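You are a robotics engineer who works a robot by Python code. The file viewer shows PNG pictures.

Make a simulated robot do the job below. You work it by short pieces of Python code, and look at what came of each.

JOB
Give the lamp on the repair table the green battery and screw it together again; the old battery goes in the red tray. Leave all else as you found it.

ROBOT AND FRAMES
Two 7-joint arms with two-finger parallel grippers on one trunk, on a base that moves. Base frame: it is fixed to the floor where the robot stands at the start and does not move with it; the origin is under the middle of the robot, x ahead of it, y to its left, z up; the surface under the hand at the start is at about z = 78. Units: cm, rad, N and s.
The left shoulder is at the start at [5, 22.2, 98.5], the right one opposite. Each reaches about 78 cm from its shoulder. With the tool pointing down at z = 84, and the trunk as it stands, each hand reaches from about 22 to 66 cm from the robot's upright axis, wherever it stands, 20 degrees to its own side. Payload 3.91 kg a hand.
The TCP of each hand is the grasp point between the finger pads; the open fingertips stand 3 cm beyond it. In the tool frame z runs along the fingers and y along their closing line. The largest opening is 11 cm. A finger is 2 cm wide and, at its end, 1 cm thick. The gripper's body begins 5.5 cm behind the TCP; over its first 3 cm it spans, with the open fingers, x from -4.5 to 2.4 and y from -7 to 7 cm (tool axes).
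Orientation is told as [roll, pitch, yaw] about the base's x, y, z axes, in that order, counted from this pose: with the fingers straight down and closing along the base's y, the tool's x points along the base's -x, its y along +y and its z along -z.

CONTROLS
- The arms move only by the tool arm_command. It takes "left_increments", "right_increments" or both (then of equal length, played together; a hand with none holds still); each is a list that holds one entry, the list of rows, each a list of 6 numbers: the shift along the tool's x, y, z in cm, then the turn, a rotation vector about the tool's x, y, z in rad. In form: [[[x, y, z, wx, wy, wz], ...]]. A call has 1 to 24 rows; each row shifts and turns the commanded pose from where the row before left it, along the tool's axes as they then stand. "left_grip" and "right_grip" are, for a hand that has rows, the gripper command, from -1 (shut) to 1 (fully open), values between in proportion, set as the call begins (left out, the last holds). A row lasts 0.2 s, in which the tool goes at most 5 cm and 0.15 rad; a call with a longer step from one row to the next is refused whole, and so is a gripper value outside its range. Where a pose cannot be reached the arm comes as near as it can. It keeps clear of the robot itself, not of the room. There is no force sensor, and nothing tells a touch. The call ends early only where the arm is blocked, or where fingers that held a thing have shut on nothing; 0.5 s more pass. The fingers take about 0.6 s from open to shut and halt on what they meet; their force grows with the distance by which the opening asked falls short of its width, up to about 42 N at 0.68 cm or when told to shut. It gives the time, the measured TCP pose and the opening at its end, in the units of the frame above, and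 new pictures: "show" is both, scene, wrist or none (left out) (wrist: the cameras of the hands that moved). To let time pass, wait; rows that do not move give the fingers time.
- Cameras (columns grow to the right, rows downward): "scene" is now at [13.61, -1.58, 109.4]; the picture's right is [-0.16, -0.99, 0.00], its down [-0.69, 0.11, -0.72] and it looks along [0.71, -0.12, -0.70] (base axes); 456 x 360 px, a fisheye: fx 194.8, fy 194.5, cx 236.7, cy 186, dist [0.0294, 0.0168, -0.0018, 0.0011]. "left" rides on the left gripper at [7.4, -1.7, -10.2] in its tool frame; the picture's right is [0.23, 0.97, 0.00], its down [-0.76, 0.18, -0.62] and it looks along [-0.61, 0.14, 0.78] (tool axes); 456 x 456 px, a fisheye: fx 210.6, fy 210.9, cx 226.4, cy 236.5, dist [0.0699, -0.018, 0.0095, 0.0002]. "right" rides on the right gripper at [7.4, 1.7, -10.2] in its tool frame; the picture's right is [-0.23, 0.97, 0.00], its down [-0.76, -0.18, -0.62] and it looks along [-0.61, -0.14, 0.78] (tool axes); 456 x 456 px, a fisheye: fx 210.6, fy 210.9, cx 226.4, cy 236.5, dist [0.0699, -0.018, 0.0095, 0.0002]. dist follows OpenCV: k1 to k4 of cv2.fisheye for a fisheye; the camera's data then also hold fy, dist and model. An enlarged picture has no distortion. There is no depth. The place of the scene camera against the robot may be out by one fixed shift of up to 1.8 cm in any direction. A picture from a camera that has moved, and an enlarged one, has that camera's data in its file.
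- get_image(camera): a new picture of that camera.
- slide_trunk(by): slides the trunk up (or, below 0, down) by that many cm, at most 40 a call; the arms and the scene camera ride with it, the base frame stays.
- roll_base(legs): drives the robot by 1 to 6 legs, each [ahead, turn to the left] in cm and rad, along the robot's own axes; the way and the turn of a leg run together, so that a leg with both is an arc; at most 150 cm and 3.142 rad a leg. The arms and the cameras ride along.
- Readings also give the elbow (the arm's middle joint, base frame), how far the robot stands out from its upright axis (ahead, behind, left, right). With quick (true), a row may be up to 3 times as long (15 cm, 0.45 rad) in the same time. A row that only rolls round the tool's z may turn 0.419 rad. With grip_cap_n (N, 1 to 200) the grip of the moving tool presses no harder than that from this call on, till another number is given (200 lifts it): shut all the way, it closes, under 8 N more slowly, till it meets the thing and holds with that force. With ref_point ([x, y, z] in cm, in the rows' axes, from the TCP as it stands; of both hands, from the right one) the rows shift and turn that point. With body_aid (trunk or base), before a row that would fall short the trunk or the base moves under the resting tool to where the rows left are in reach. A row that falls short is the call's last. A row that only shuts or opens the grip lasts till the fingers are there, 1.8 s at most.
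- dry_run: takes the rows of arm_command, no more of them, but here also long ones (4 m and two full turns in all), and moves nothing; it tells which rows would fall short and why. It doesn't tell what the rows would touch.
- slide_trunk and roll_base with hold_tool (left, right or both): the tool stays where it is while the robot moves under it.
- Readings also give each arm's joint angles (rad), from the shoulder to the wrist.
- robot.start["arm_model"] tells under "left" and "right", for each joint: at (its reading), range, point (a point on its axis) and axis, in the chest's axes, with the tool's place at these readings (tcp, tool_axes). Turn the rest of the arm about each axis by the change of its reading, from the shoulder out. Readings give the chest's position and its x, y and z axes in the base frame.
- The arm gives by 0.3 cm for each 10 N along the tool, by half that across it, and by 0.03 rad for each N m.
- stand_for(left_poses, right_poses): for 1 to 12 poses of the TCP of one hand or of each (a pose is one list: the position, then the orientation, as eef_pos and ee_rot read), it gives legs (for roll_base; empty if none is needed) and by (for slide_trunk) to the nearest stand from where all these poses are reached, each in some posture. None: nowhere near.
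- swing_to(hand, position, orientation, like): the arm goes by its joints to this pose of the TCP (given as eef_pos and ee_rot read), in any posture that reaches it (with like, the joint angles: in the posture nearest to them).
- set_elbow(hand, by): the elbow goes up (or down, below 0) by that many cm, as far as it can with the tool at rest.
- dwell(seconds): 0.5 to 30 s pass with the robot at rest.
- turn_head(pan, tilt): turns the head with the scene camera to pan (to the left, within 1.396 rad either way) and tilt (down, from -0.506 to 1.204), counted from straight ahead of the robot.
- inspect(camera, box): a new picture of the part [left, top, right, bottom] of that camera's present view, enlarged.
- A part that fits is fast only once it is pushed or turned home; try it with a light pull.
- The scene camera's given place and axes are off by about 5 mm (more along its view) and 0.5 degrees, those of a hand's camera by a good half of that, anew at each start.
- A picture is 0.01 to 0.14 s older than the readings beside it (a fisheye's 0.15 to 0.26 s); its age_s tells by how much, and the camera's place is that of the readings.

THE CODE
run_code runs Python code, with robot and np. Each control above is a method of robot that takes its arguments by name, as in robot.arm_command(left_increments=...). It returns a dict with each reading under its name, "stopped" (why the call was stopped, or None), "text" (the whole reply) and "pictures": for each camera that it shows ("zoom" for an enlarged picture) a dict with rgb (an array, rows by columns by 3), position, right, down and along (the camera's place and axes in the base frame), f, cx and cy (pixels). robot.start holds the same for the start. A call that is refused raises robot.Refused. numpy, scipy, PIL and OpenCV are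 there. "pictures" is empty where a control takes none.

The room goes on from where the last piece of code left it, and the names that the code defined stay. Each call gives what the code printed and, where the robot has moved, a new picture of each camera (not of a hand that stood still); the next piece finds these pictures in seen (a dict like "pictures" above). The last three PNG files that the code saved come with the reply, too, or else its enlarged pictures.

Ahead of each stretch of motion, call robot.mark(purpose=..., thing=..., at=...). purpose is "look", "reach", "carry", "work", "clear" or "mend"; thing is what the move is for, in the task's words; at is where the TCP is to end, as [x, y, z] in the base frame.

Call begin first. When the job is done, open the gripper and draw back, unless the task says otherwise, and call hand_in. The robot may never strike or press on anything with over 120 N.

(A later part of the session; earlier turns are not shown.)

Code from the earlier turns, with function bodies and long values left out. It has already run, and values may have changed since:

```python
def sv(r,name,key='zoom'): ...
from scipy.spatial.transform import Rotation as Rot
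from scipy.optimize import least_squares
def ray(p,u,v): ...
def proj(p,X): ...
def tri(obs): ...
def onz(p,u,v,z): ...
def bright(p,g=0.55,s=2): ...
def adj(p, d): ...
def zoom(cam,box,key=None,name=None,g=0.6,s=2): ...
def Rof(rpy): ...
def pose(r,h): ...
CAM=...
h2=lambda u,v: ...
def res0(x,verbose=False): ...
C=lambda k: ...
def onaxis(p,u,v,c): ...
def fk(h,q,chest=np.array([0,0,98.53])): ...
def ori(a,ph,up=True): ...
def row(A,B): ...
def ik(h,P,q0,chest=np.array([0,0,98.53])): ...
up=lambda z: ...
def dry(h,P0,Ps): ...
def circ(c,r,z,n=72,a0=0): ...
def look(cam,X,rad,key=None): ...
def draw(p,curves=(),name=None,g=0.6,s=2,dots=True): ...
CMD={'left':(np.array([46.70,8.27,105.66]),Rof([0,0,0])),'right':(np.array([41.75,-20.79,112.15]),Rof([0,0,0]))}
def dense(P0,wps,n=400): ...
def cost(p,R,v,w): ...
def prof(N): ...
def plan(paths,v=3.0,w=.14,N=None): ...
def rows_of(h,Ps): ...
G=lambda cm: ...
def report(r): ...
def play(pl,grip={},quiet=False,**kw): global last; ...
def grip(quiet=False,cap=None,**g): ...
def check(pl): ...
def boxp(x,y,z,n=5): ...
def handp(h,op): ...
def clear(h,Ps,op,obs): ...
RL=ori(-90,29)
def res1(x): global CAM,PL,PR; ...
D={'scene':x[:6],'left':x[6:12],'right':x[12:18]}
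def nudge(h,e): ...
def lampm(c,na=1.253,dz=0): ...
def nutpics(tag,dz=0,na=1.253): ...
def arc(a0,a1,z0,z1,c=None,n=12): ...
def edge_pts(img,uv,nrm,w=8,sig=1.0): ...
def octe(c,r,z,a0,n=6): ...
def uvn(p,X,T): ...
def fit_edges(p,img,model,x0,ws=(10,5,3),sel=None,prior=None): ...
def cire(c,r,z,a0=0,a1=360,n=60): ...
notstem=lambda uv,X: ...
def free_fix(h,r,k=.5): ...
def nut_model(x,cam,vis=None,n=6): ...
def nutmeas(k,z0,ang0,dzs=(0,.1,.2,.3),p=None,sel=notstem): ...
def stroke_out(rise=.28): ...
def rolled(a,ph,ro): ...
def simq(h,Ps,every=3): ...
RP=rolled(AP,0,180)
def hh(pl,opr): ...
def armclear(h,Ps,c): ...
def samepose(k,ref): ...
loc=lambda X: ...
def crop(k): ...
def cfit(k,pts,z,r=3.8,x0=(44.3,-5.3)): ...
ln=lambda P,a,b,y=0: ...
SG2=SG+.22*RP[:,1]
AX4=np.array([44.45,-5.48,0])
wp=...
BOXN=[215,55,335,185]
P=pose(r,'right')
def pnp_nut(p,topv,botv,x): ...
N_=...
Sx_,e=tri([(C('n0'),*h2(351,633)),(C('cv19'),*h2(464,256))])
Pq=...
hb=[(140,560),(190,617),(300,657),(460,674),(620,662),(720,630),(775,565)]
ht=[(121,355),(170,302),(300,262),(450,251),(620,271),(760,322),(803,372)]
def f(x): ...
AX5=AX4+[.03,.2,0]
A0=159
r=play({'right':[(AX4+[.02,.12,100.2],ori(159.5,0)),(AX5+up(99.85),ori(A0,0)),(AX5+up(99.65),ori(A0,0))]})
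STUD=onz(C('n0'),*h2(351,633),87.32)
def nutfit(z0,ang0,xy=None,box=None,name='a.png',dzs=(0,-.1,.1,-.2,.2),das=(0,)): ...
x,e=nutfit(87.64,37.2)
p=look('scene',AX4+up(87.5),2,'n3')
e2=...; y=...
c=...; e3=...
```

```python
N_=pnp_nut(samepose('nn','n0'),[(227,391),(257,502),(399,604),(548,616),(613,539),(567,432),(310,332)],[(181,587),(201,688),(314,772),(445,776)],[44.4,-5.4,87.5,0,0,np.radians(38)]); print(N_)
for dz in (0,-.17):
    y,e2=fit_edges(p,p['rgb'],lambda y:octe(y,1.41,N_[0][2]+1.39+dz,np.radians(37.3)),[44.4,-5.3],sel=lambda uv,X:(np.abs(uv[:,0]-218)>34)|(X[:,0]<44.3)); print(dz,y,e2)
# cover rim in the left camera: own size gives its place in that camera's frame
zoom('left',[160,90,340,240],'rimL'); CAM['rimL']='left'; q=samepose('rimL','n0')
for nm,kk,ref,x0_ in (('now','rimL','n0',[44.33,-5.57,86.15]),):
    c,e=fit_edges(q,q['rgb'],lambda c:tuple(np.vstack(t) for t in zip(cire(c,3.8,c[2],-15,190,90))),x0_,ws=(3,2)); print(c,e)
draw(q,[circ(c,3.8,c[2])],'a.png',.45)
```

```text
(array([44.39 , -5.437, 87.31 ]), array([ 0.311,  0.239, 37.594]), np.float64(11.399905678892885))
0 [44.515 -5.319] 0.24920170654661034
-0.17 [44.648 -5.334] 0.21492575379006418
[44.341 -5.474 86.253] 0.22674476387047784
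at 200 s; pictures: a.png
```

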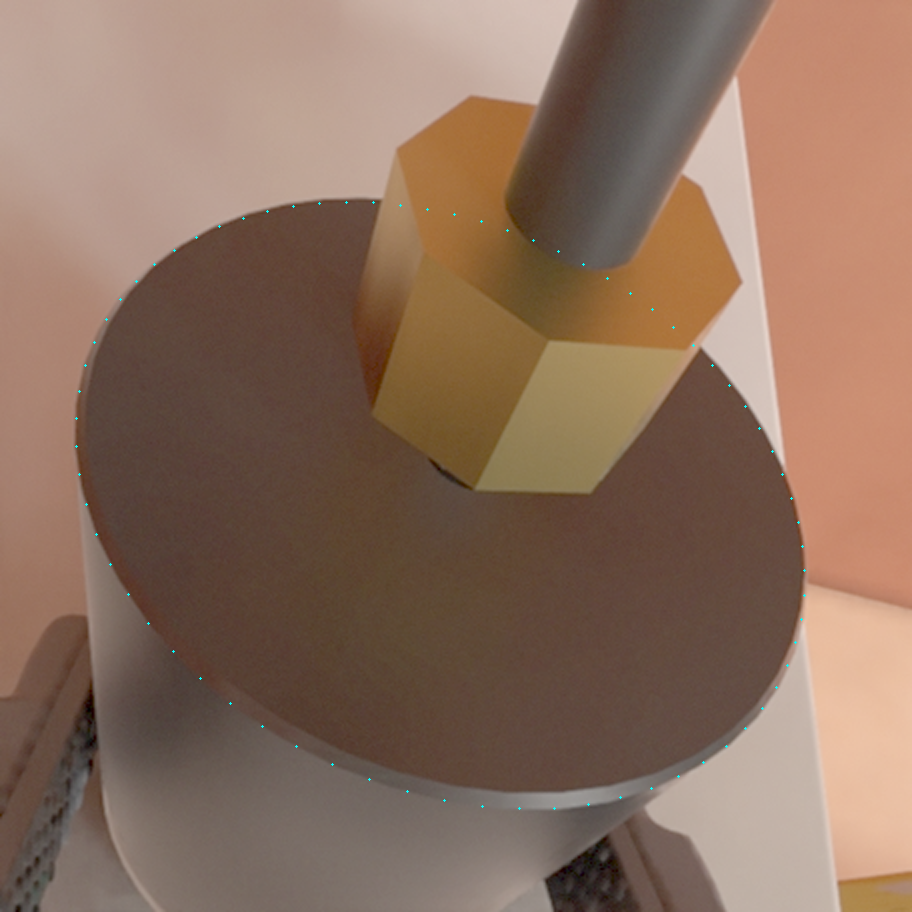

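```python
AX5=AX5+[-.05,-.11,0]
r=play({'right':[(AX5+up(z),ori(A0,0)) for z in (99.62,99.45,99.25,99.05)]})
x,e=nutfit(86.8,37.5,dzs=(0,.15,.3,.45,-.15)); print(x,e)
```

```text
left at [44.48 -3.52 80.78] err [-0.04 -0.02  0.02] rot err [ 0.004 -0.003  0.002] open 7.62 q [0.963, 0.661, -1.459, 1.859, 1.714, -0.52, 2.342] elbow [32.59, 39.13, 94.56]
right at [44.36 -5.42 99.21] err [-0.07 -0.03  0.16] rot err [ 0.001  0.002 -0.001] open 0.95 q [1.424, 0.354, -1.641, 1.121, -0.147, 1.991, -1.756] elbow [40.6, -30.61, 104.0]
stopped None chest [7.24, -0.02, 108.38] t 201.1
[44.329 -5.474 86.689  0.367 -0.115 37.747] 0.24
at 201 s; pictures: scene, right, a.png
```

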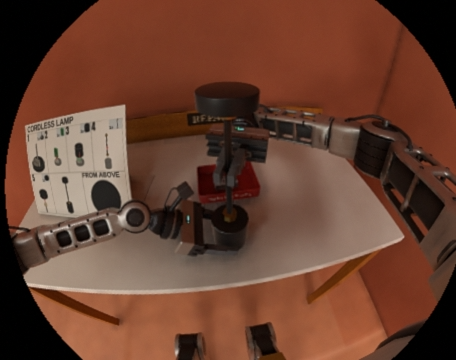

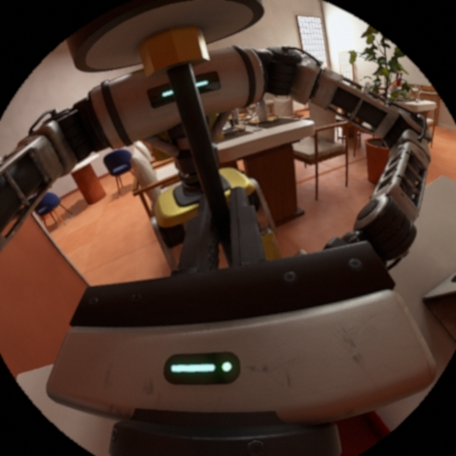

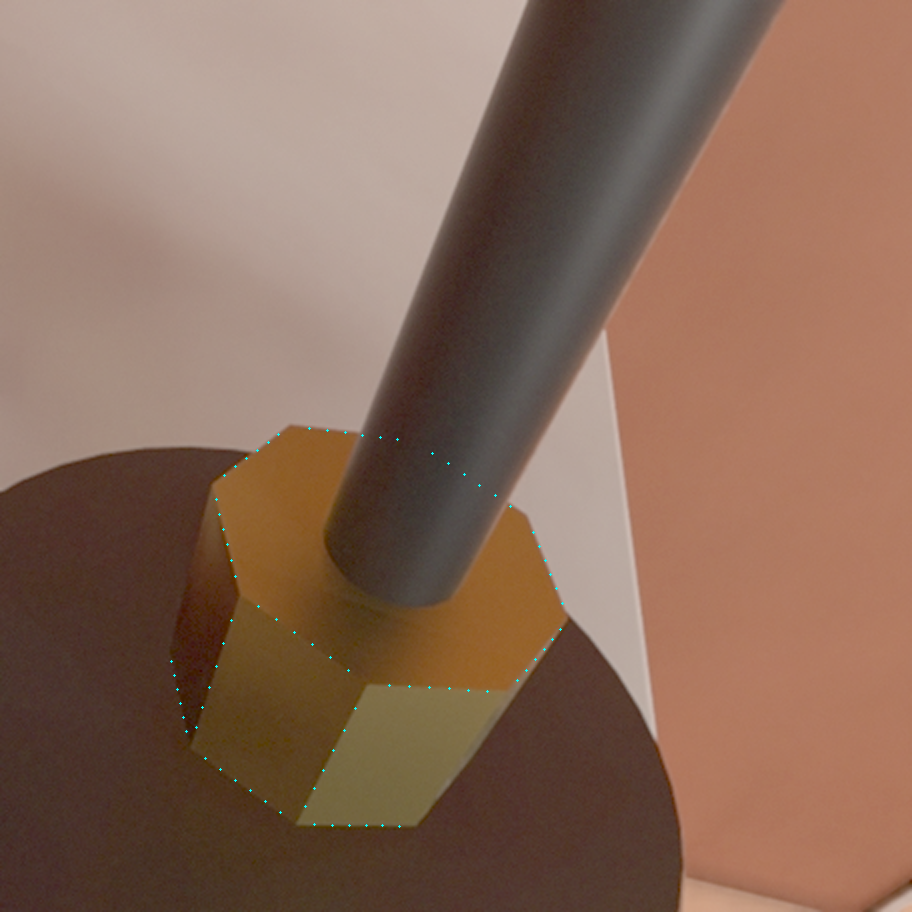

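```python
wp=[(AX5+up(98.88),ori(A0-4,0))]+arc(A0-4,50,98.88,98.8,AX5)
pl=plan({'right':wp},w=.11); t=check(pl); print(t,len(pl['right']))
if 'short' not in t:
    robot.mark(purpose='work',thing='lamp stem (screw on)',at=list(map(float,AX5+up(98.8))))
    r=play(pl)
    x,e=nutfit(86.62,37.7-109,xy=[44.33,-5.49],box=[215,85,315,185],das=(0,6,12)); print(x,e)
```

```text
every row is in reach 19
left at [44.47 -3.54 80.71] err [-0.05 -0.04 -0.05] rot err [ 0.01  -0.011  0.001] open 7.62 q [0.967, 0.66, -1.464, 1.859, 1.702, -0.52, 2.351] elbow [32.9, 39.02, 94.87]
right at [44.49 -5.46 99.09] err [ 0.06 -0.07  0.29] rot err [ 0.001 -0.002 -0.006] open 0.95 q [0.483, 0.988, -0.88, 2.503, -0.042, -0.438, -2.128] elbow [21.46, -46.02, 93.41]
stopped None chest [7.24, -0.03, 108.43] t 205.2
[ 44.328  -5.466  86.649   0.197  -0.034 -69.177] 0.22
at 205 s; pictures: scene, right, a.png
```

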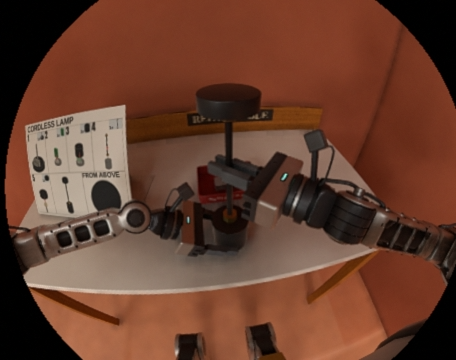

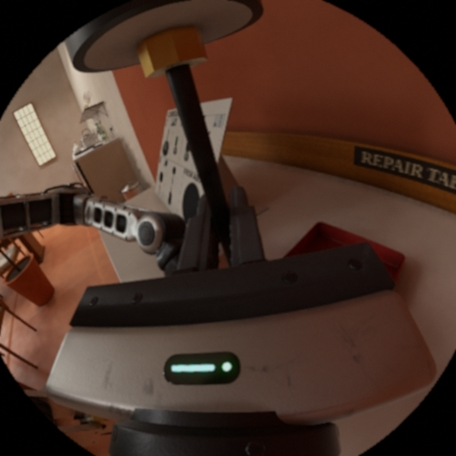

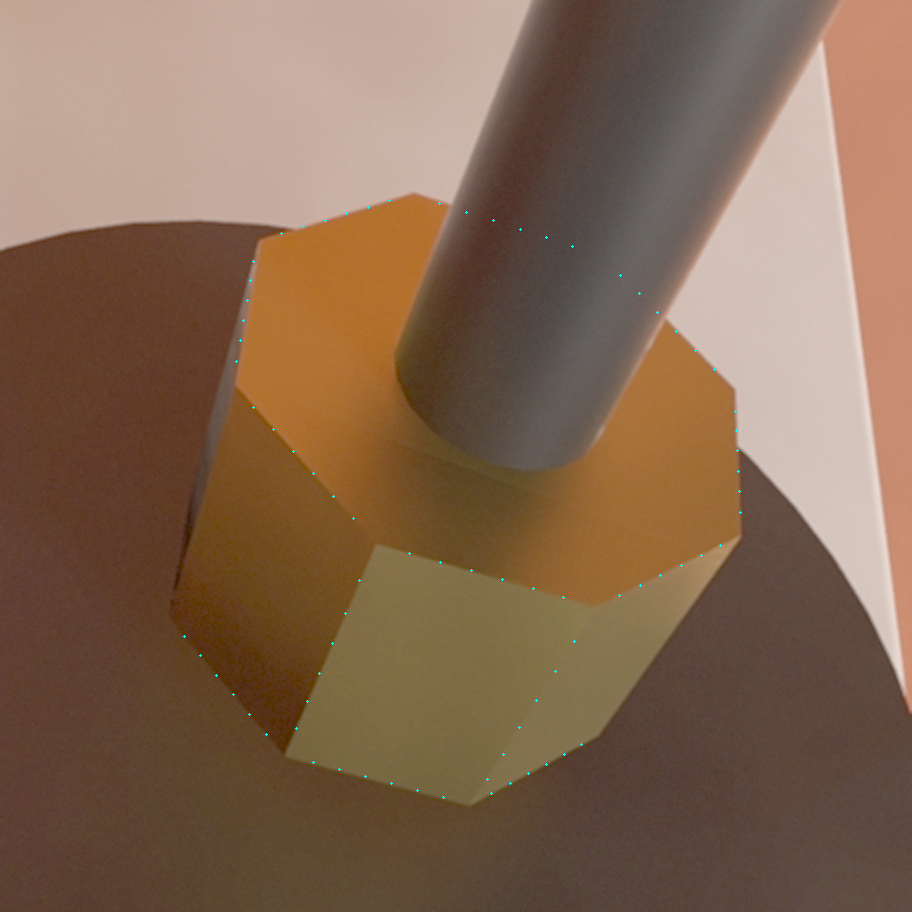

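```python
AX6=np.array([44.47,-5.47,0]); HZ=111.6
L2={'cover':(AX6,3.8,78,86.1),'stem':(AX6,.55,86,109),'nut':(AX6,1.41,107.8,109.3),'head':(AX6,4,109.25,111.6)}
def tp(a,ph,z,back): R=ori(a,ph); return (AX6+up(z)-back*R[:,2],R)
wp=[tp(60,0,100.5,1.0),tp(85,12,107,2.5),tp(110,45,110.5,2.5),tp(135,75,110.7,1.8),tp(150,90,HZ,0)]
print(dry('right',CMD['right'],wp+[tp(a,90,HZ,0) for a in (90,30,-30,-60,-80,-95,-110,-125)])['text'])
print(dry('right',CMD['right'],wp+[tp(a,90,HZ,0) for a in (180,200,215,230,245,260)])['text'])
pl=plan({'right':wp},v=2.2,w=.14); print(len(pl['right']),clear('right',pl['right'],10.8,L2)); simq('right',pl['right'],3)
p=look('scene',AX6+up(110.5),5,'n4'); draw(p,[circ(AX6,4,111.5),circ(AX6,4,109.26)],'c.png')
```

```text
every row is in reach
right hand would fall short: row 11 (row 11: joint 6, 7 at its end (1 is at the shoulder); short by 0.1 cm and 0.087 rad; another posture of the arm reaches the last pose; with body_aid the robot looks for a place from which the rows are in reach)
19 {'cover': (9.09, 0), 'stem': (4.7, 3), 'nut': (3.9, 8), 'head': (1.32, 8), 'table': 16.92}
0 [ 0.547  1.058 -0.909  2.486  0.036 -0.327 -2.124] 0.0 elb [ 22. -47.  95.] wr [ 33. -21.  99.]
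3 [ 1.859  1.235 -1.93   2.31  -0.01   0.254 -1.593] 0.01 elb [ 24. -50. 111.] wr [ 39. -26. 107.]
6 [ 2.219  1.037 -2.051  2.036 -0.201  0.756 -1.24 ] 0.0 elb [ 26. -47. 118.] wr [ 45. -25. 117.]
9 [ 2.34   0.767 -2.044  1.761 -0.278  1.16  -1.18 ] 0.0 elb [ 29. -42. 124.] wr [ 49. -21. 125.]
12 [ 2.395  0.555 -2.029  1.62  -0.406  1.395 -1.281] 0.0 elb [ 31. -36. 127.] wr [ 50. -15. 129.]
15 [ 2.457  0.388 -2.012  1.578 -0.568  1.524 -1.421] 0.0 elb [ 31. -32. 130.] wr [ 48.  -8. 131.]
18 [ 2.504  0.34  -1.995  1.658 -0.714  1.504 -1.528] 0.0 elb [ 30. -30. 131.] wr [ 44.  -5. 131.]
at 205 s; pictures: scene, c.png
```

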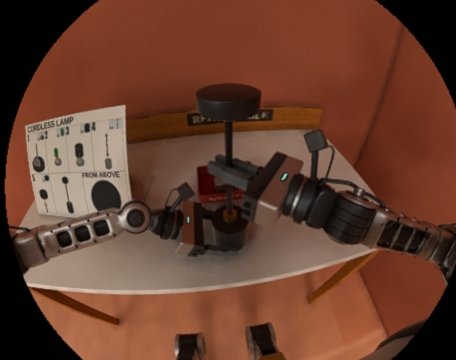

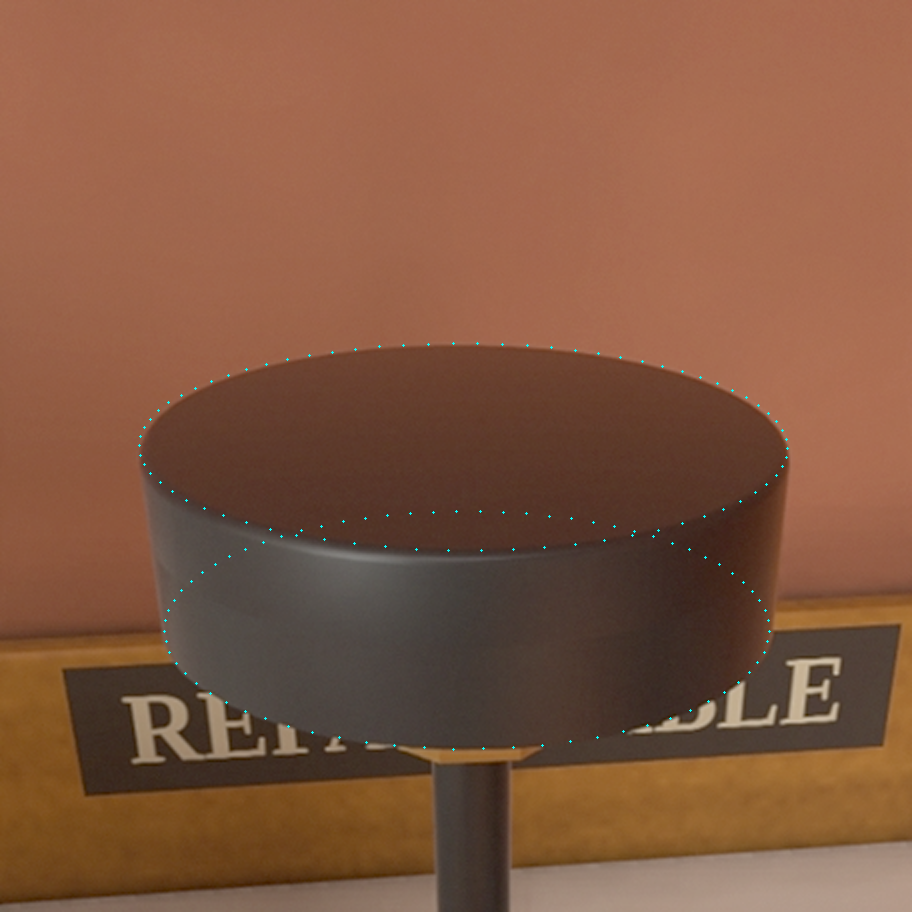

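```python
BOXM=[215,85,315,185]
robot.mark(purpose='reach',thing='lamp head',at=list(map(float,AX6+up(HZ))))
r=grip(right=11)
x,e=nutfit(86.65,-69.2,xy=[44.33,-5.47],box=BOXM,dzs=(0,),name=None); print(x,e)
if np.hypot(x[3],x[4])<1.5 and e<.45:
    free_fix('right',r)
    wp=[tp(60,0,100.5,1.2),tp(85,12,107,3.2),tp(112,45,110.5,3.2),tp(140,75,110.7,2.2),tp(160,90,HZ,0)]
    pl=plan({'right':wp},v=2.0,w=.13); t=check(pl); print(t,len(pl['right']))
    if 'short' not in t:
        r=play(pl); P=pose(r,'right')
        p=adj(zoom('right',[130,150,320,290],'t0'),D['right']); CAM['t0']='right'
        draw(p,[circ(P[0],4,111.45),circ(P[0],4,109.26)],'a.png')
        p=look('scene',AX6+up(110.5),7,'t1'); draw(p,[circ(P[0],4,111.45),circ(P[0],4,109.26)],'b.png')
```

```text
left at [44.51 -3.54 80.74] err [-0.01 -0.04 -0.02] rot err [0.008 0.001 0.001] open 7.62 q [0.963, 0.66, -1.461, 1.855, 1.716, -0.522, 2.346] elbow [32.32, 38.84, 94.34]
right at [44.58 -5.36 99.03] err [0.15 0.03 0.23] rot err [ 0.    -0.    -0.006] open 10.96 q [0.487, 0.988, -0.887, 2.506, -0.04, -0.449, -2.128] elbow [21.77, -46.49, 93.41]
stopped None chest [7.24, -0.03, 108.43] t 206.2
[ 44.328  -5.466  86.651   0.218   0.08  -69.496] 0.22
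every row is in reach 22
left at [44.5  -3.53 80.74] err [-0.02 -0.03 -0.02] rot err [0.007 0.    0.   ] open 7.62 q [0.963, 0.66, -1.461, 1.857, 1.714, -0.524, 2.347] elbow [32.32, 38.84, 94.34]
right at [ 44.43  -5.52 111.58] err [-0.04 -0.05 -0.02] rot err [-0.002 -0.005 -0.008] open 10.96 q [2.552, 0.323, -2.051, 1.663, -0.668, 1.473, -1.73] elbow [28.94, -30.04, 131.53]
stopped None chest [7.24, -0.01, 108.4] t 211.6
at 212 s; pictures: scene, right, a.png, b.png
```

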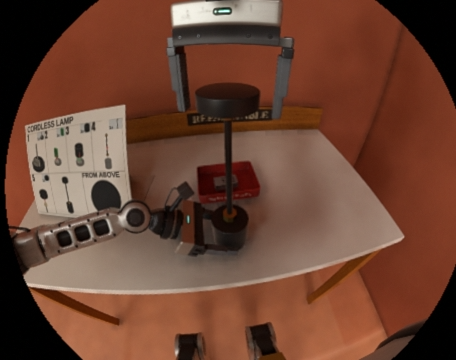

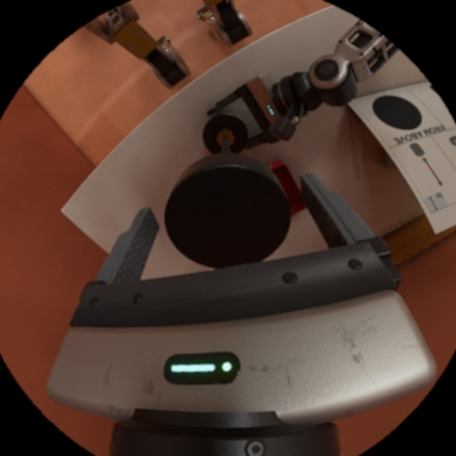

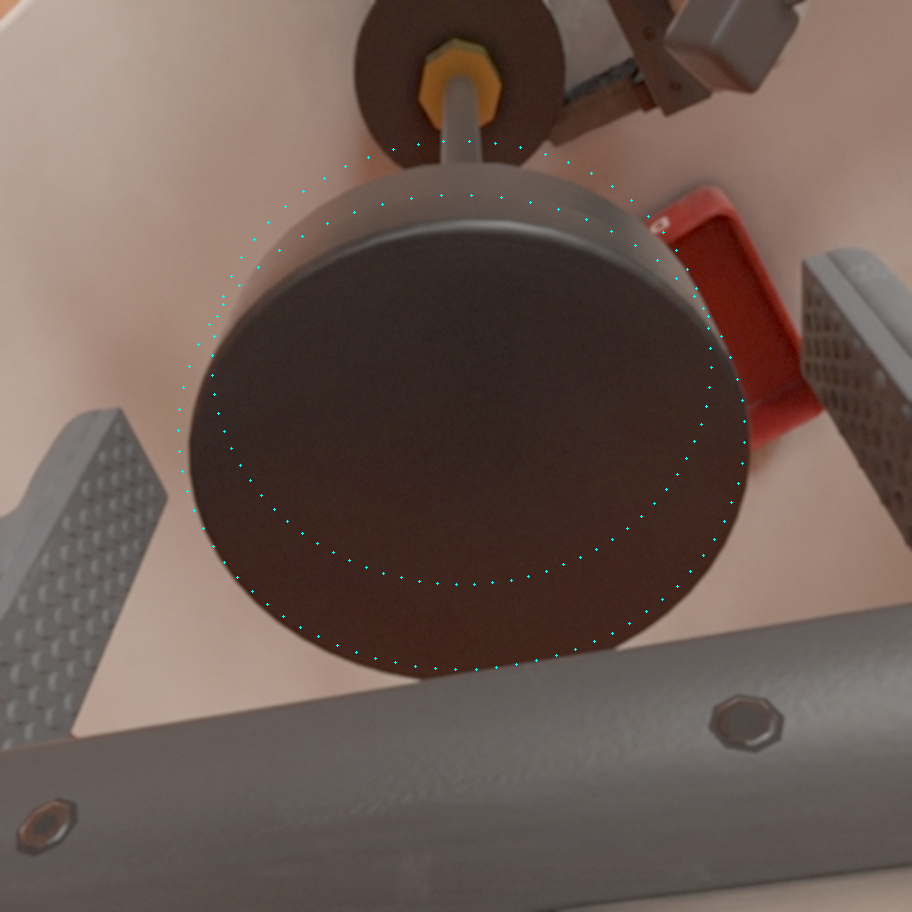

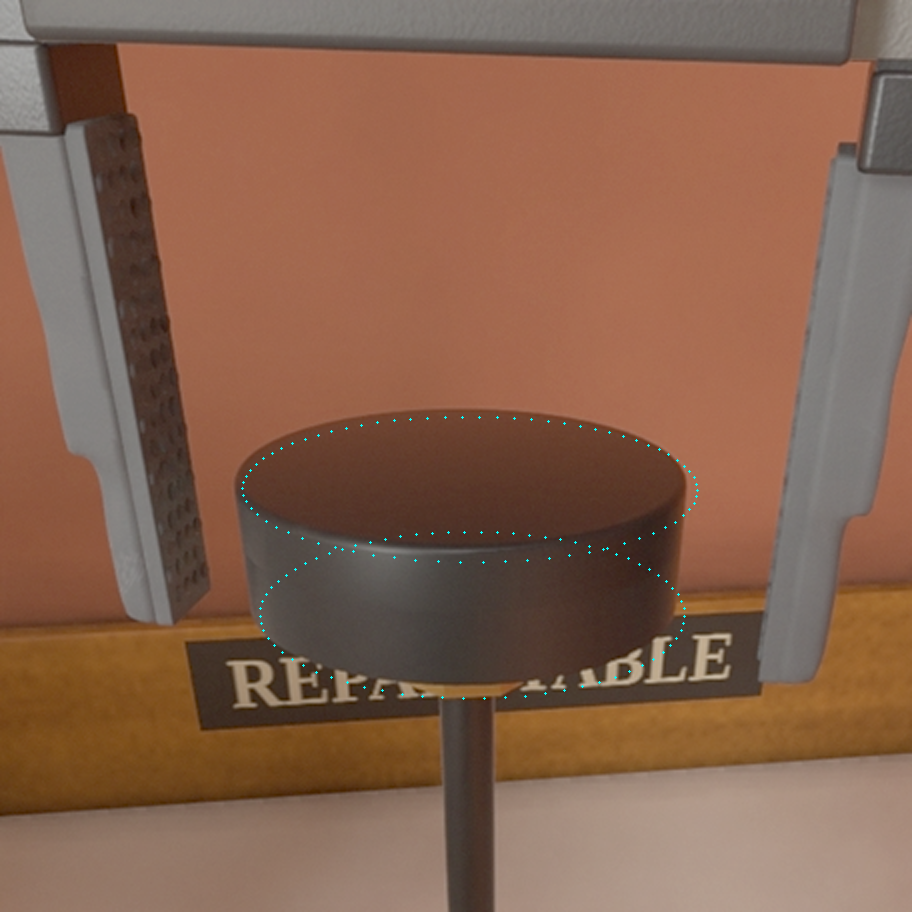

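```python
p=C('t0'); c,e=fit_edges(p,p['rgb'],lambda c:tuple(np.vstack(t) for t in zip(cire(c,4,c[2],115,205,25),cire(c,4,c[2]+2.15,25,100,25),cire(c,4,c[2]+2.15,215,305,25))),[44.75,-5.5,109.2],ws=(6,3,2)); print(c,e)
HX=np.array([44.76,-5.45,0]); HZ=111.4
def spin(a0,a1,dz,w=.3,tail=None):
    n=1
    while prof(n)[1]*w<np.radians(abs(a1-a0)): n+=1
    z=CMD['right'][0][2]
    return {'right':[(HX+up(z+dz*s),ori(a0+(a1-a0)*s,90)) for s in prof(n)[0]]}
r=play({'right':[(HX+up(HZ),ori(160,90))]},{'right':9.3},quiet=True)
r=grip(right=0,cap=14)
pl=spin(160,-110,-.14)
try: print(check(pl),len(pl['right']))
except Exception as ex: print(ex)
robot.mark(purpose='work',thing='lamp stem (screw on)',at=list(map(float,pl['right'][-1][0])))
try: r=play(pl)
except robot.Refused as ex:
    print('refused',ex); r=play(spin(160,-110,0))
x,e=nutfit(86.65-.094,-69.5-270,xy=[44.33,-5.47],box=BOXM,dzs=(0,.1),das=(0,8,16)); print(x,e)
```

```text
[ 44.692  -5.571 109.366] 0.21874803438512533
left at [44.53 -3.58 80.73] err [ 0.01 -0.08 -0.03] rot err [ 0.004 -0.002  0.002] open 7.62 q [0.963, 0.66, -1.461, 1.857, 1.714, -0.522, 2.346] elbow [32.32, 38.84, 94.34]
right at [ 44.59  -5.45 111.51] err [-0.17  0.    0.11] rot err [ 0.001  0.001 -0.004] open 7.9 q [2.543, 0.319, -2.049, 1.655, -0.672, 1.475, -1.731] elbow [29.13, -29.91, 131.88]
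stopped None chest [7.24, -0.02, 108.4] t 213.8
every row is in reach 18
left at [44.51 -3.59 80.71] err [-0.01 -0.09 -0.05] rot err [0.006 0.    0.001] open 7.62 q [0.962, 0.66, -1.459, 1.855, 1.717, -0.522, 2.342] elbow [32.32, 38.84, 94.34]
right at [ 44.66  -5.32 111.47] err [-0.1   0.13  0.21] rot err [ 0.001  0.004 -0.012] open 7.9 q [2.683, 0.227, -2.248, 1.651, -0.499, 1.381, 2.841] elbow [26.66, -27.46, 134.26]
stopped None chest [7.24, -0.02, 108.41] t 217.8
[  44.328   -5.456   86.556   -0.058   -0.113 -339.148] 0.2
at 218 s; pictures: scene, right, a.png
```

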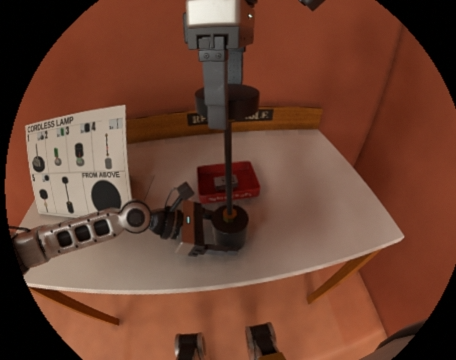

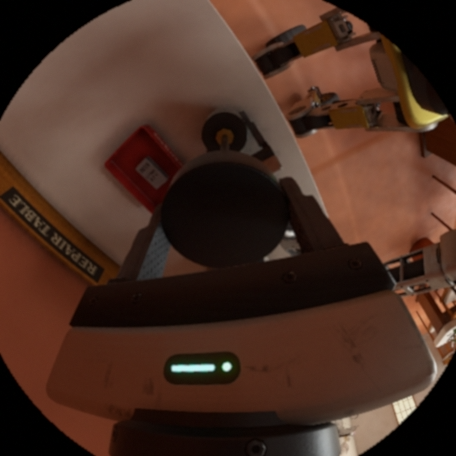

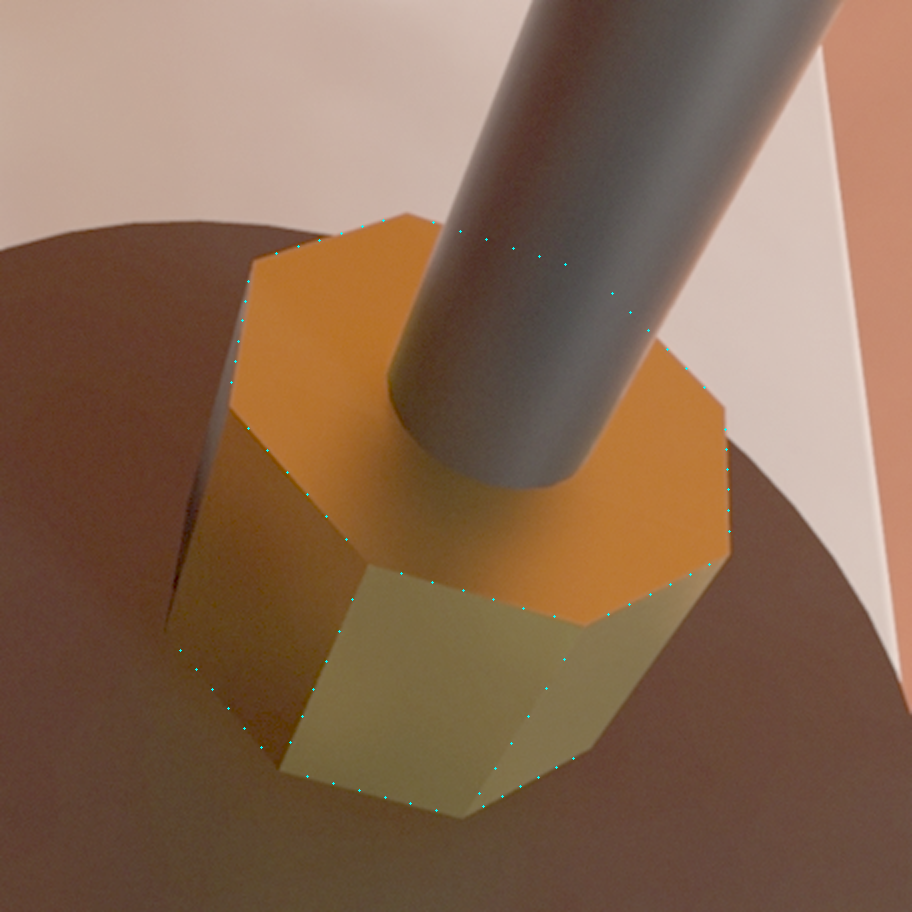

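```python
HX=np.array([44.74,-5.5,0]); ns=dict(z=x[2],a=x[5])
def regrip(a):
    r=grip(right=9.4,quiet=True); nudge('right',[0,0,.4*(r['right_eef_pos'][2]-CMD['right'][0][2])])
    play(spin(-110,a,0,w=.38),quiet=True)
    return grip(right=0,quiet=True)
for i in range(2):
    robot.mark(purpose='work',thing='lamp stem (screw on)',at=list(map(float,CMD['right'][0]-up(.13))))
    regrip(190)
    r=play(spin(190,-110,-.13))
    x,e=nutfit(ns['z']-.104,ns['a']-300,xy=[44.33,-5.47],box=BOXM,dzs=(0,.1),das=(0,8,16)); print(x,e)
    ok=abs(x[2]-ns['z']+.104)<.04 and abs(x[5]-ns['a']+300)<5
    ns=dict(z=x[2],a=x[5])
    if not ok: break
```

```text
left at [44.55 -3.55 80.75] err [ 0.03 -0.05 -0.01] rot err [ 0.007 -0.001  0.001] open 7.62 q [0.963, 0.66, -1.461, 1.857, 1.712, -0.522, 2.346] elbow [32.68, 38.98, 94.52]
right at [ 44.63  -5.6  111.14] err [-0.11  -0.1   -0.034] rot err [ 0.002 -0.002 -0.003] open 7.86 q [2.672, 0.241, -2.236, 1.665, -0.518, 1.375, 2.848] elbow [26.76, -27.71, 134.05]
stopped None chest [7.24, -0.04, 108.42] t 227.8
[  44.324   -5.495   86.45     0.053    0.039 -639.381] 0.21
left at [44.55 -3.55 80.74] err [ 0.03 -0.05 -0.02] rot err [ 0.009 -0.    -0.001] open 7.62 q [0.967, 0.66, -1.463, 1.857, 1.712, -0.525, 2.349] elbow [32.76, 38.86, 94.55]
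right at [ 44.75  -5.5  110.99] err [ 0.01  0.   -0.08] rot err [ 0.004  0.002 -0.002] open 7.9 q [2.688, 0.222, -2.267, 1.665, -0.49, 1.358, 2.824] elbow [26.43, -27.28, 134.25]
stopped None chest [7.25, -0.08, 108.27] t 237.7
[  44.326   -5.48    86.351   -0.067    0.004 -937.023] 0.24
at 238 s; pictures: scene, right, a.png
```

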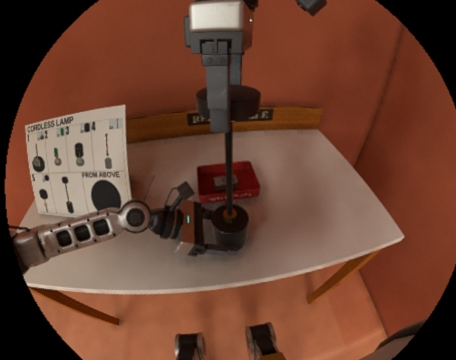

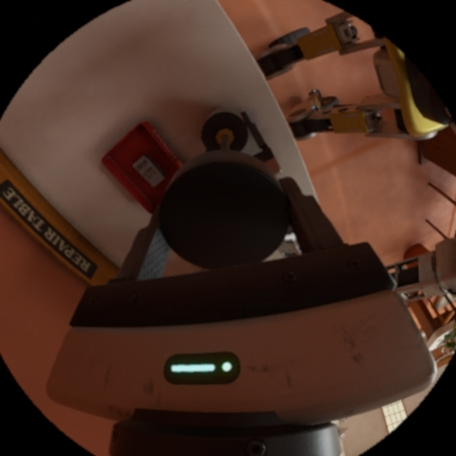

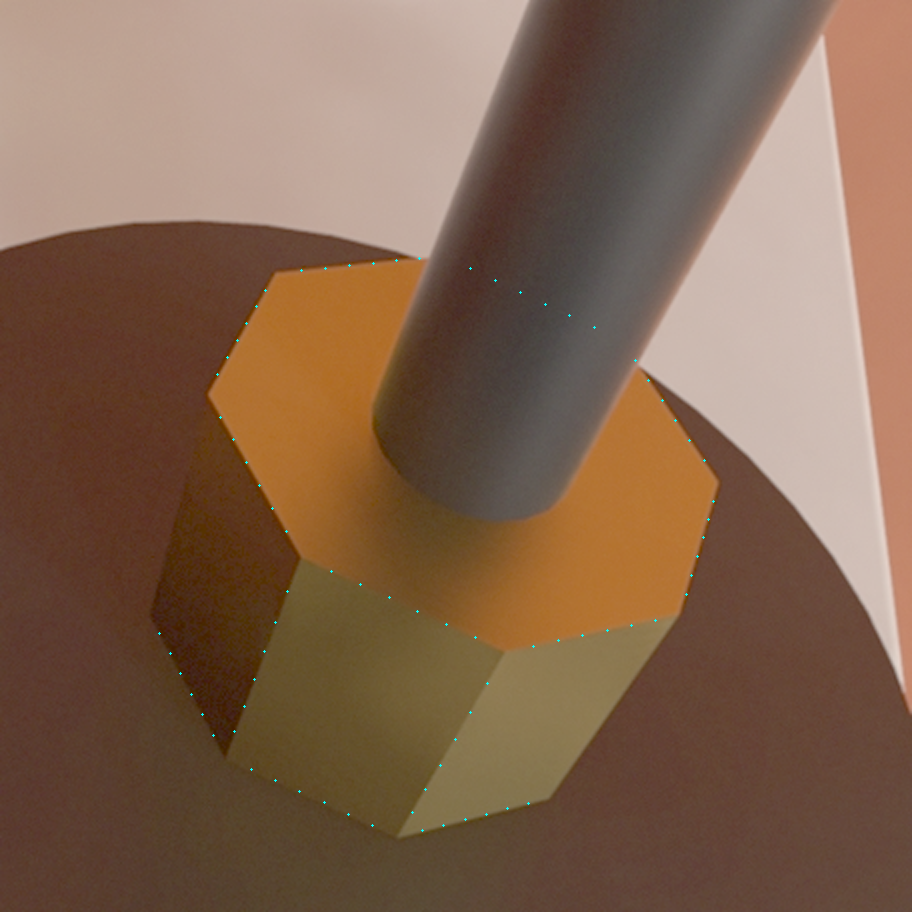

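```python
robot.mark(purpose='work',thing='lamp stem (screw tight)',at=list(map(float,CMD['right'][0]-up(.1))))
regrip(190)
pl=spin(190,25,-.09,w=.27); zc=pl['right'][-1][0][2]
pl['right']+=[(HX+up(zc),ori(a,90)) for a in np.arange(20,-21,-5.)]
r=play(pl); acur=-20
x,e=nutfit(ns['z']-.07,ns['a']-210,xy=[44.33,-5.47],box=BOXM,dzs=(0,),das=(0,8,16,24,32,40)); print(x,e,'hand would be',ns['a']-210)
```

```text
left at [44.52 -3.59 80.78] err [ 0.   -0.09  0.02] rot err [ 0.005 -0.    -0.016] open 7.62 q [0.962, 0.656, -1.454, 1.85, 1.738, -0.541, 2.316] elbow [32.68, 38.51, 94.1]
right at [ 44.54  -5.52 110.77] err [-0.2   -0.02  -0.174] rot err [0.004 0.001 0.006] open 7.95 q [2.594, 0.291, -2.135, 1.672, -0.614, 1.415, 1.347] elbow [28.22, -29.07, 132.69]
stopped None chest [7.21, 0.02, 108.43] t 248.1
[   44.312    -5.49     86.291    -0.294     0.059 -1126.487] 0.07 hand would be -1147.0233682104144
at 248 s; pictures: scene, right, a.png
```

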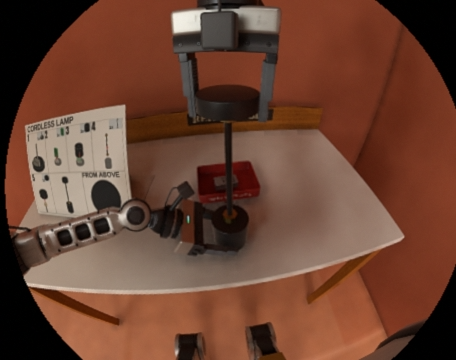

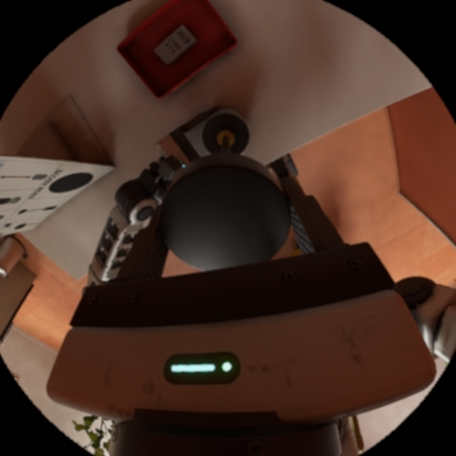

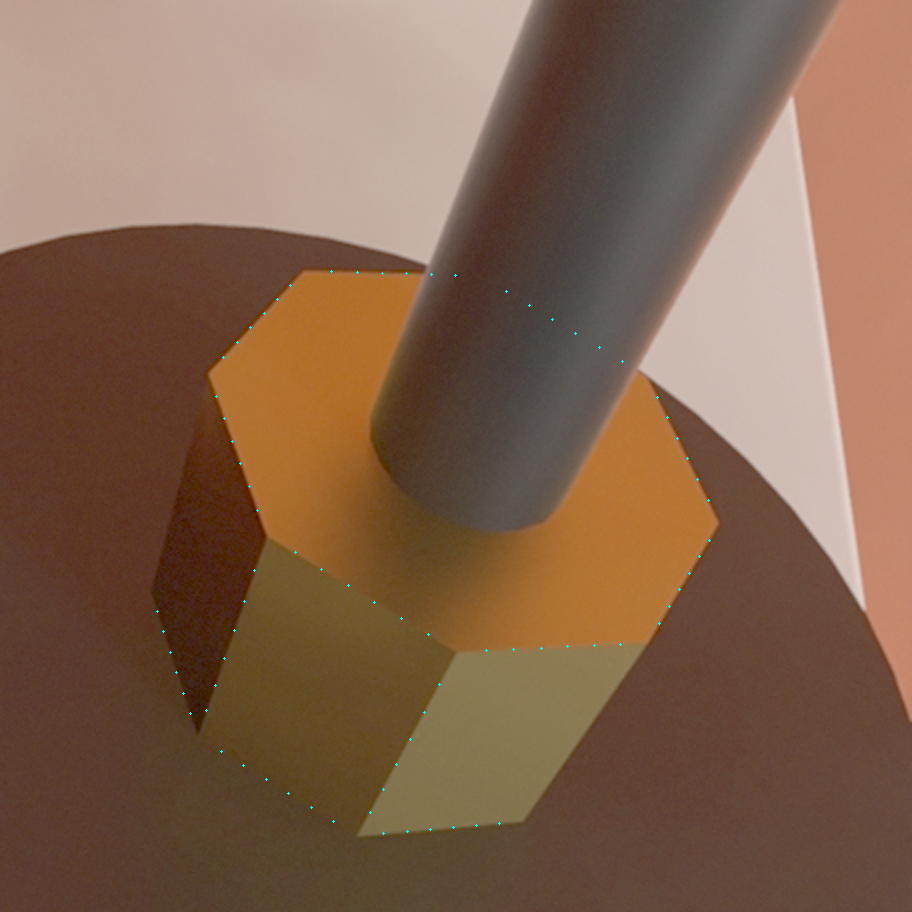

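```python
x1=x.copy()
r=play({'right':[(HX+up(zc),ori(a,90)) for a in (-20,-21,-24,-28,-32,-35)]},{'right':0},grip_cap_n=22)
x,e=nutfit(x1[2],x1[5],xy=[44.32,-5.48],box=BOXM,dzs=(0,),das=(0,-5,-10,-15)); print(x,e)
```

```text
left at [44.52 -3.57 80.8 ] err [ 0.   -0.07  0.04] rot err [ 0.007  0.001 -0.018] open 7.62 q [0.962, 0.656, -1.452, 1.848, 1.742, -0.541, 2.313] elbow [32.68, 38.51, 94.1]
right at [ 44.64  -5.52 110.69] err [-0.1   -0.02  -0.254] rot err [-0.003  0.002  0.01 ] open 7.87 q [2.595, 0.284, -2.14, 1.665, -0.613, 1.419, 1.599] elbow [28.0, -28.88, 132.72]
stopped None chest [7.21, 0.01, 108.46] t 249.8
[   44.31     -5.471    86.291    -0.371    -0.026 -1126.424] 0.05
at 250 s; pictures: scene, right, a.png
```

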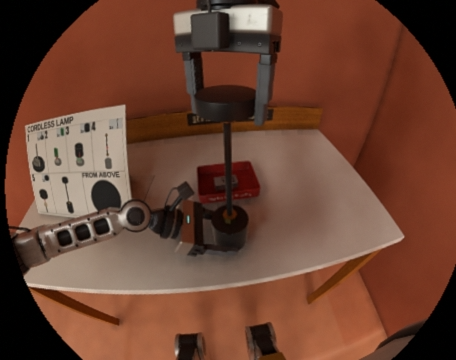

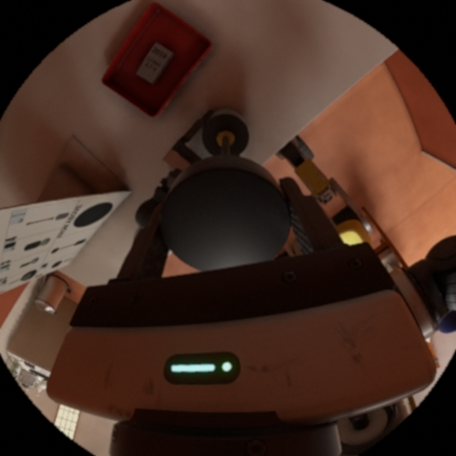

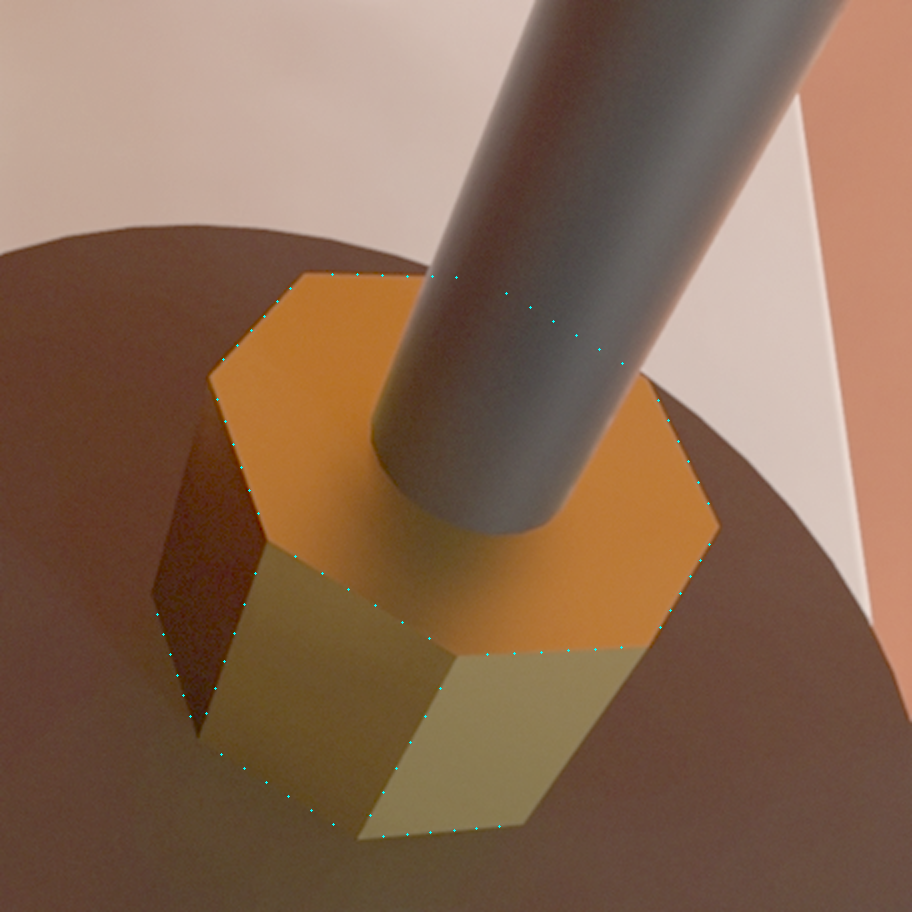

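```python
robot.mark(purpose='work',thing='lamp (light pull)',at=list(map(float,HX+up(zc+.25))))
r=play({'right':[(HX+up(zc+d),ori(a,90)) for d,a in ((.1,-34),(.25,-33.5))]})
x,e=nutfit(x1[2],x1[5],xy=[44.32,-5.48],box=BOXM,dzs=(0,.1),name=None); print(x,e)
r=play({'right':[(HX+up(zc+d),ori(-33.5,90)) for d in (0,-.2)]})
```

```text
left at [44.68 -3.76 80.79] err [ 0.16 -0.26  0.03] rot err [ 0.006 -0.    -0.005] open 7.62 q [0.963, 0.66, -1.456, 1.855, 1.724, -0.531, 2.335] elbow [32.68, 38.8, 94.52]
right at [ 44.72  -5.41 110.98] err [-0.02   0.09  -0.214] rot err [-0.002  0.002 -0.001] open 7.84 q [2.592, 0.284, -2.136, 1.66, -0.614, 1.422, 1.588] elbow [28.27, -29.12, 132.69]
stopped None chest [7.2, 0.04, 108.46] t 250.4
[   44.308    -5.474    86.289    -0.412     0.032 -1126.462] 0.03
left at [44.48 -3.6  80.62] err [-0.04 -0.1  -0.14] rot err [ 0.009  0.    -0.003] open 7.62 q [0.963, 0.66, -1.459, 1.854, 1.723, -0.529, 2.337] elbow [32.68, 38.8, 94.52]
right at [ 44.86  -5.61 110.69] err [ 0.12  -0.11  -0.054] rot err [-0.     0.004  0.   ] open 7.84 q [2.588, 0.288, -2.136, 1.663, -0.614, 1.419, 1.587] elbow [28.55, -28.68, 132.6]
stopped None chest [7.21, 0.03, 108.46] t 251.0
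at 251 s; pictures: scene, 479_zoom.png
```

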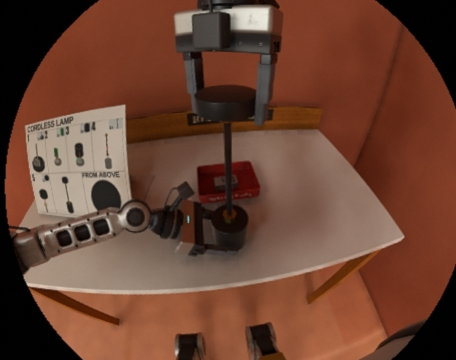

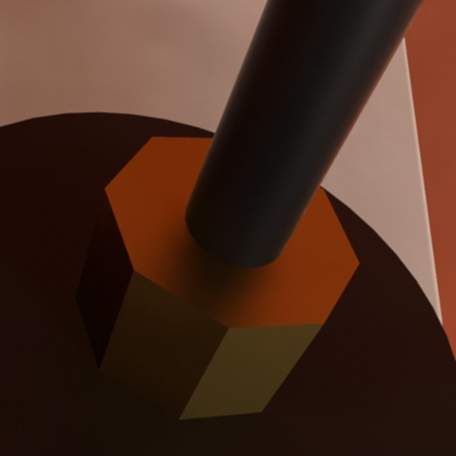

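```python
Rn=ori(-33.5,90); Lp=CMD['left'][0]
wpR=[(HX+up(116.5),Rn),(HX+[0,-17,118.5],Rn)]; wpL=[(Lp+[0,5,1.5],RL),(Lp+[-3,12,8],RL)]
pl=plan({'right':wpR,'left':wpL},v=2.2); t=check(pl); print(t,len(pl['right']),clear('right',pl['right'],11,L2),clear('left',pl['left'],11,L2))
if 'short' not in t:
    robot.mark(purpose='clear',thing='lamp',at=list(map(float,wpR[-1][0])))
    r=grip(right=11,left=11,cap=200,quiet=True)
    r=play(pl)
    p=look('scene',AX6+up(83),6,'e0'); draw(p,[],'a.png',.5)
    p=look('scene',AX6+up(110),5,'e1'); 
    c,e=fit_edges(p,p['rgb'],lambda c:tuple(np.vstack(t) for t in zip(cire(c,4,c[2],95,145,20),cire(c,4,c[2],195,245,20),cire(c,3.98,c[2]+2.2,-95,75,40))),[44.6,-5.4,108.9]); print('head',c,e)
    draw(p,[circ(c,4,c[2])],'b.png')
    draw(look('left',AX6+up(83.5),6,'e2'),[],'c.png',.5)
```

```text
every row is in reach 12 {'cover': (22.79, 0), 'stem': (4.83, 0), 'nut': (3.97, 0), 'head': (1.38, 0), 'table': 30.84} {'cover': (1.65, 0), 'stem': (5.72, 0), 'nut': (14.37, 0), 'head': (14.38, 0), 'table': 0.56}
left at [41.49  8.33 88.59] err [-0.03 -0.17 -0.17] rot err [-0.     0.    -0.002] open 11.04 q [0.937, 1.114, -1.239, 2.152, 2.032, -0.705, 2.157] elbow [24.52, 48.02, 100.03]
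right at [ 44.6  -22.59 118.33] err [-0.14 -0.09 -0.17] rot err [ 0.     0.006 -0.011] open 11.0 q [2.679, 0.717, -2.122, 1.609, -0.785, 1.817, 1.353] elbow [23.46, -40.28, 129.06]
stopped None chest [7.18, 0.03, 108.42] t 255.1
head [ 44.599  -5.404 108.909] 0.25242254320719504
at 255 s; pictures: scene, right, left, a.png, b.png, c.png
```

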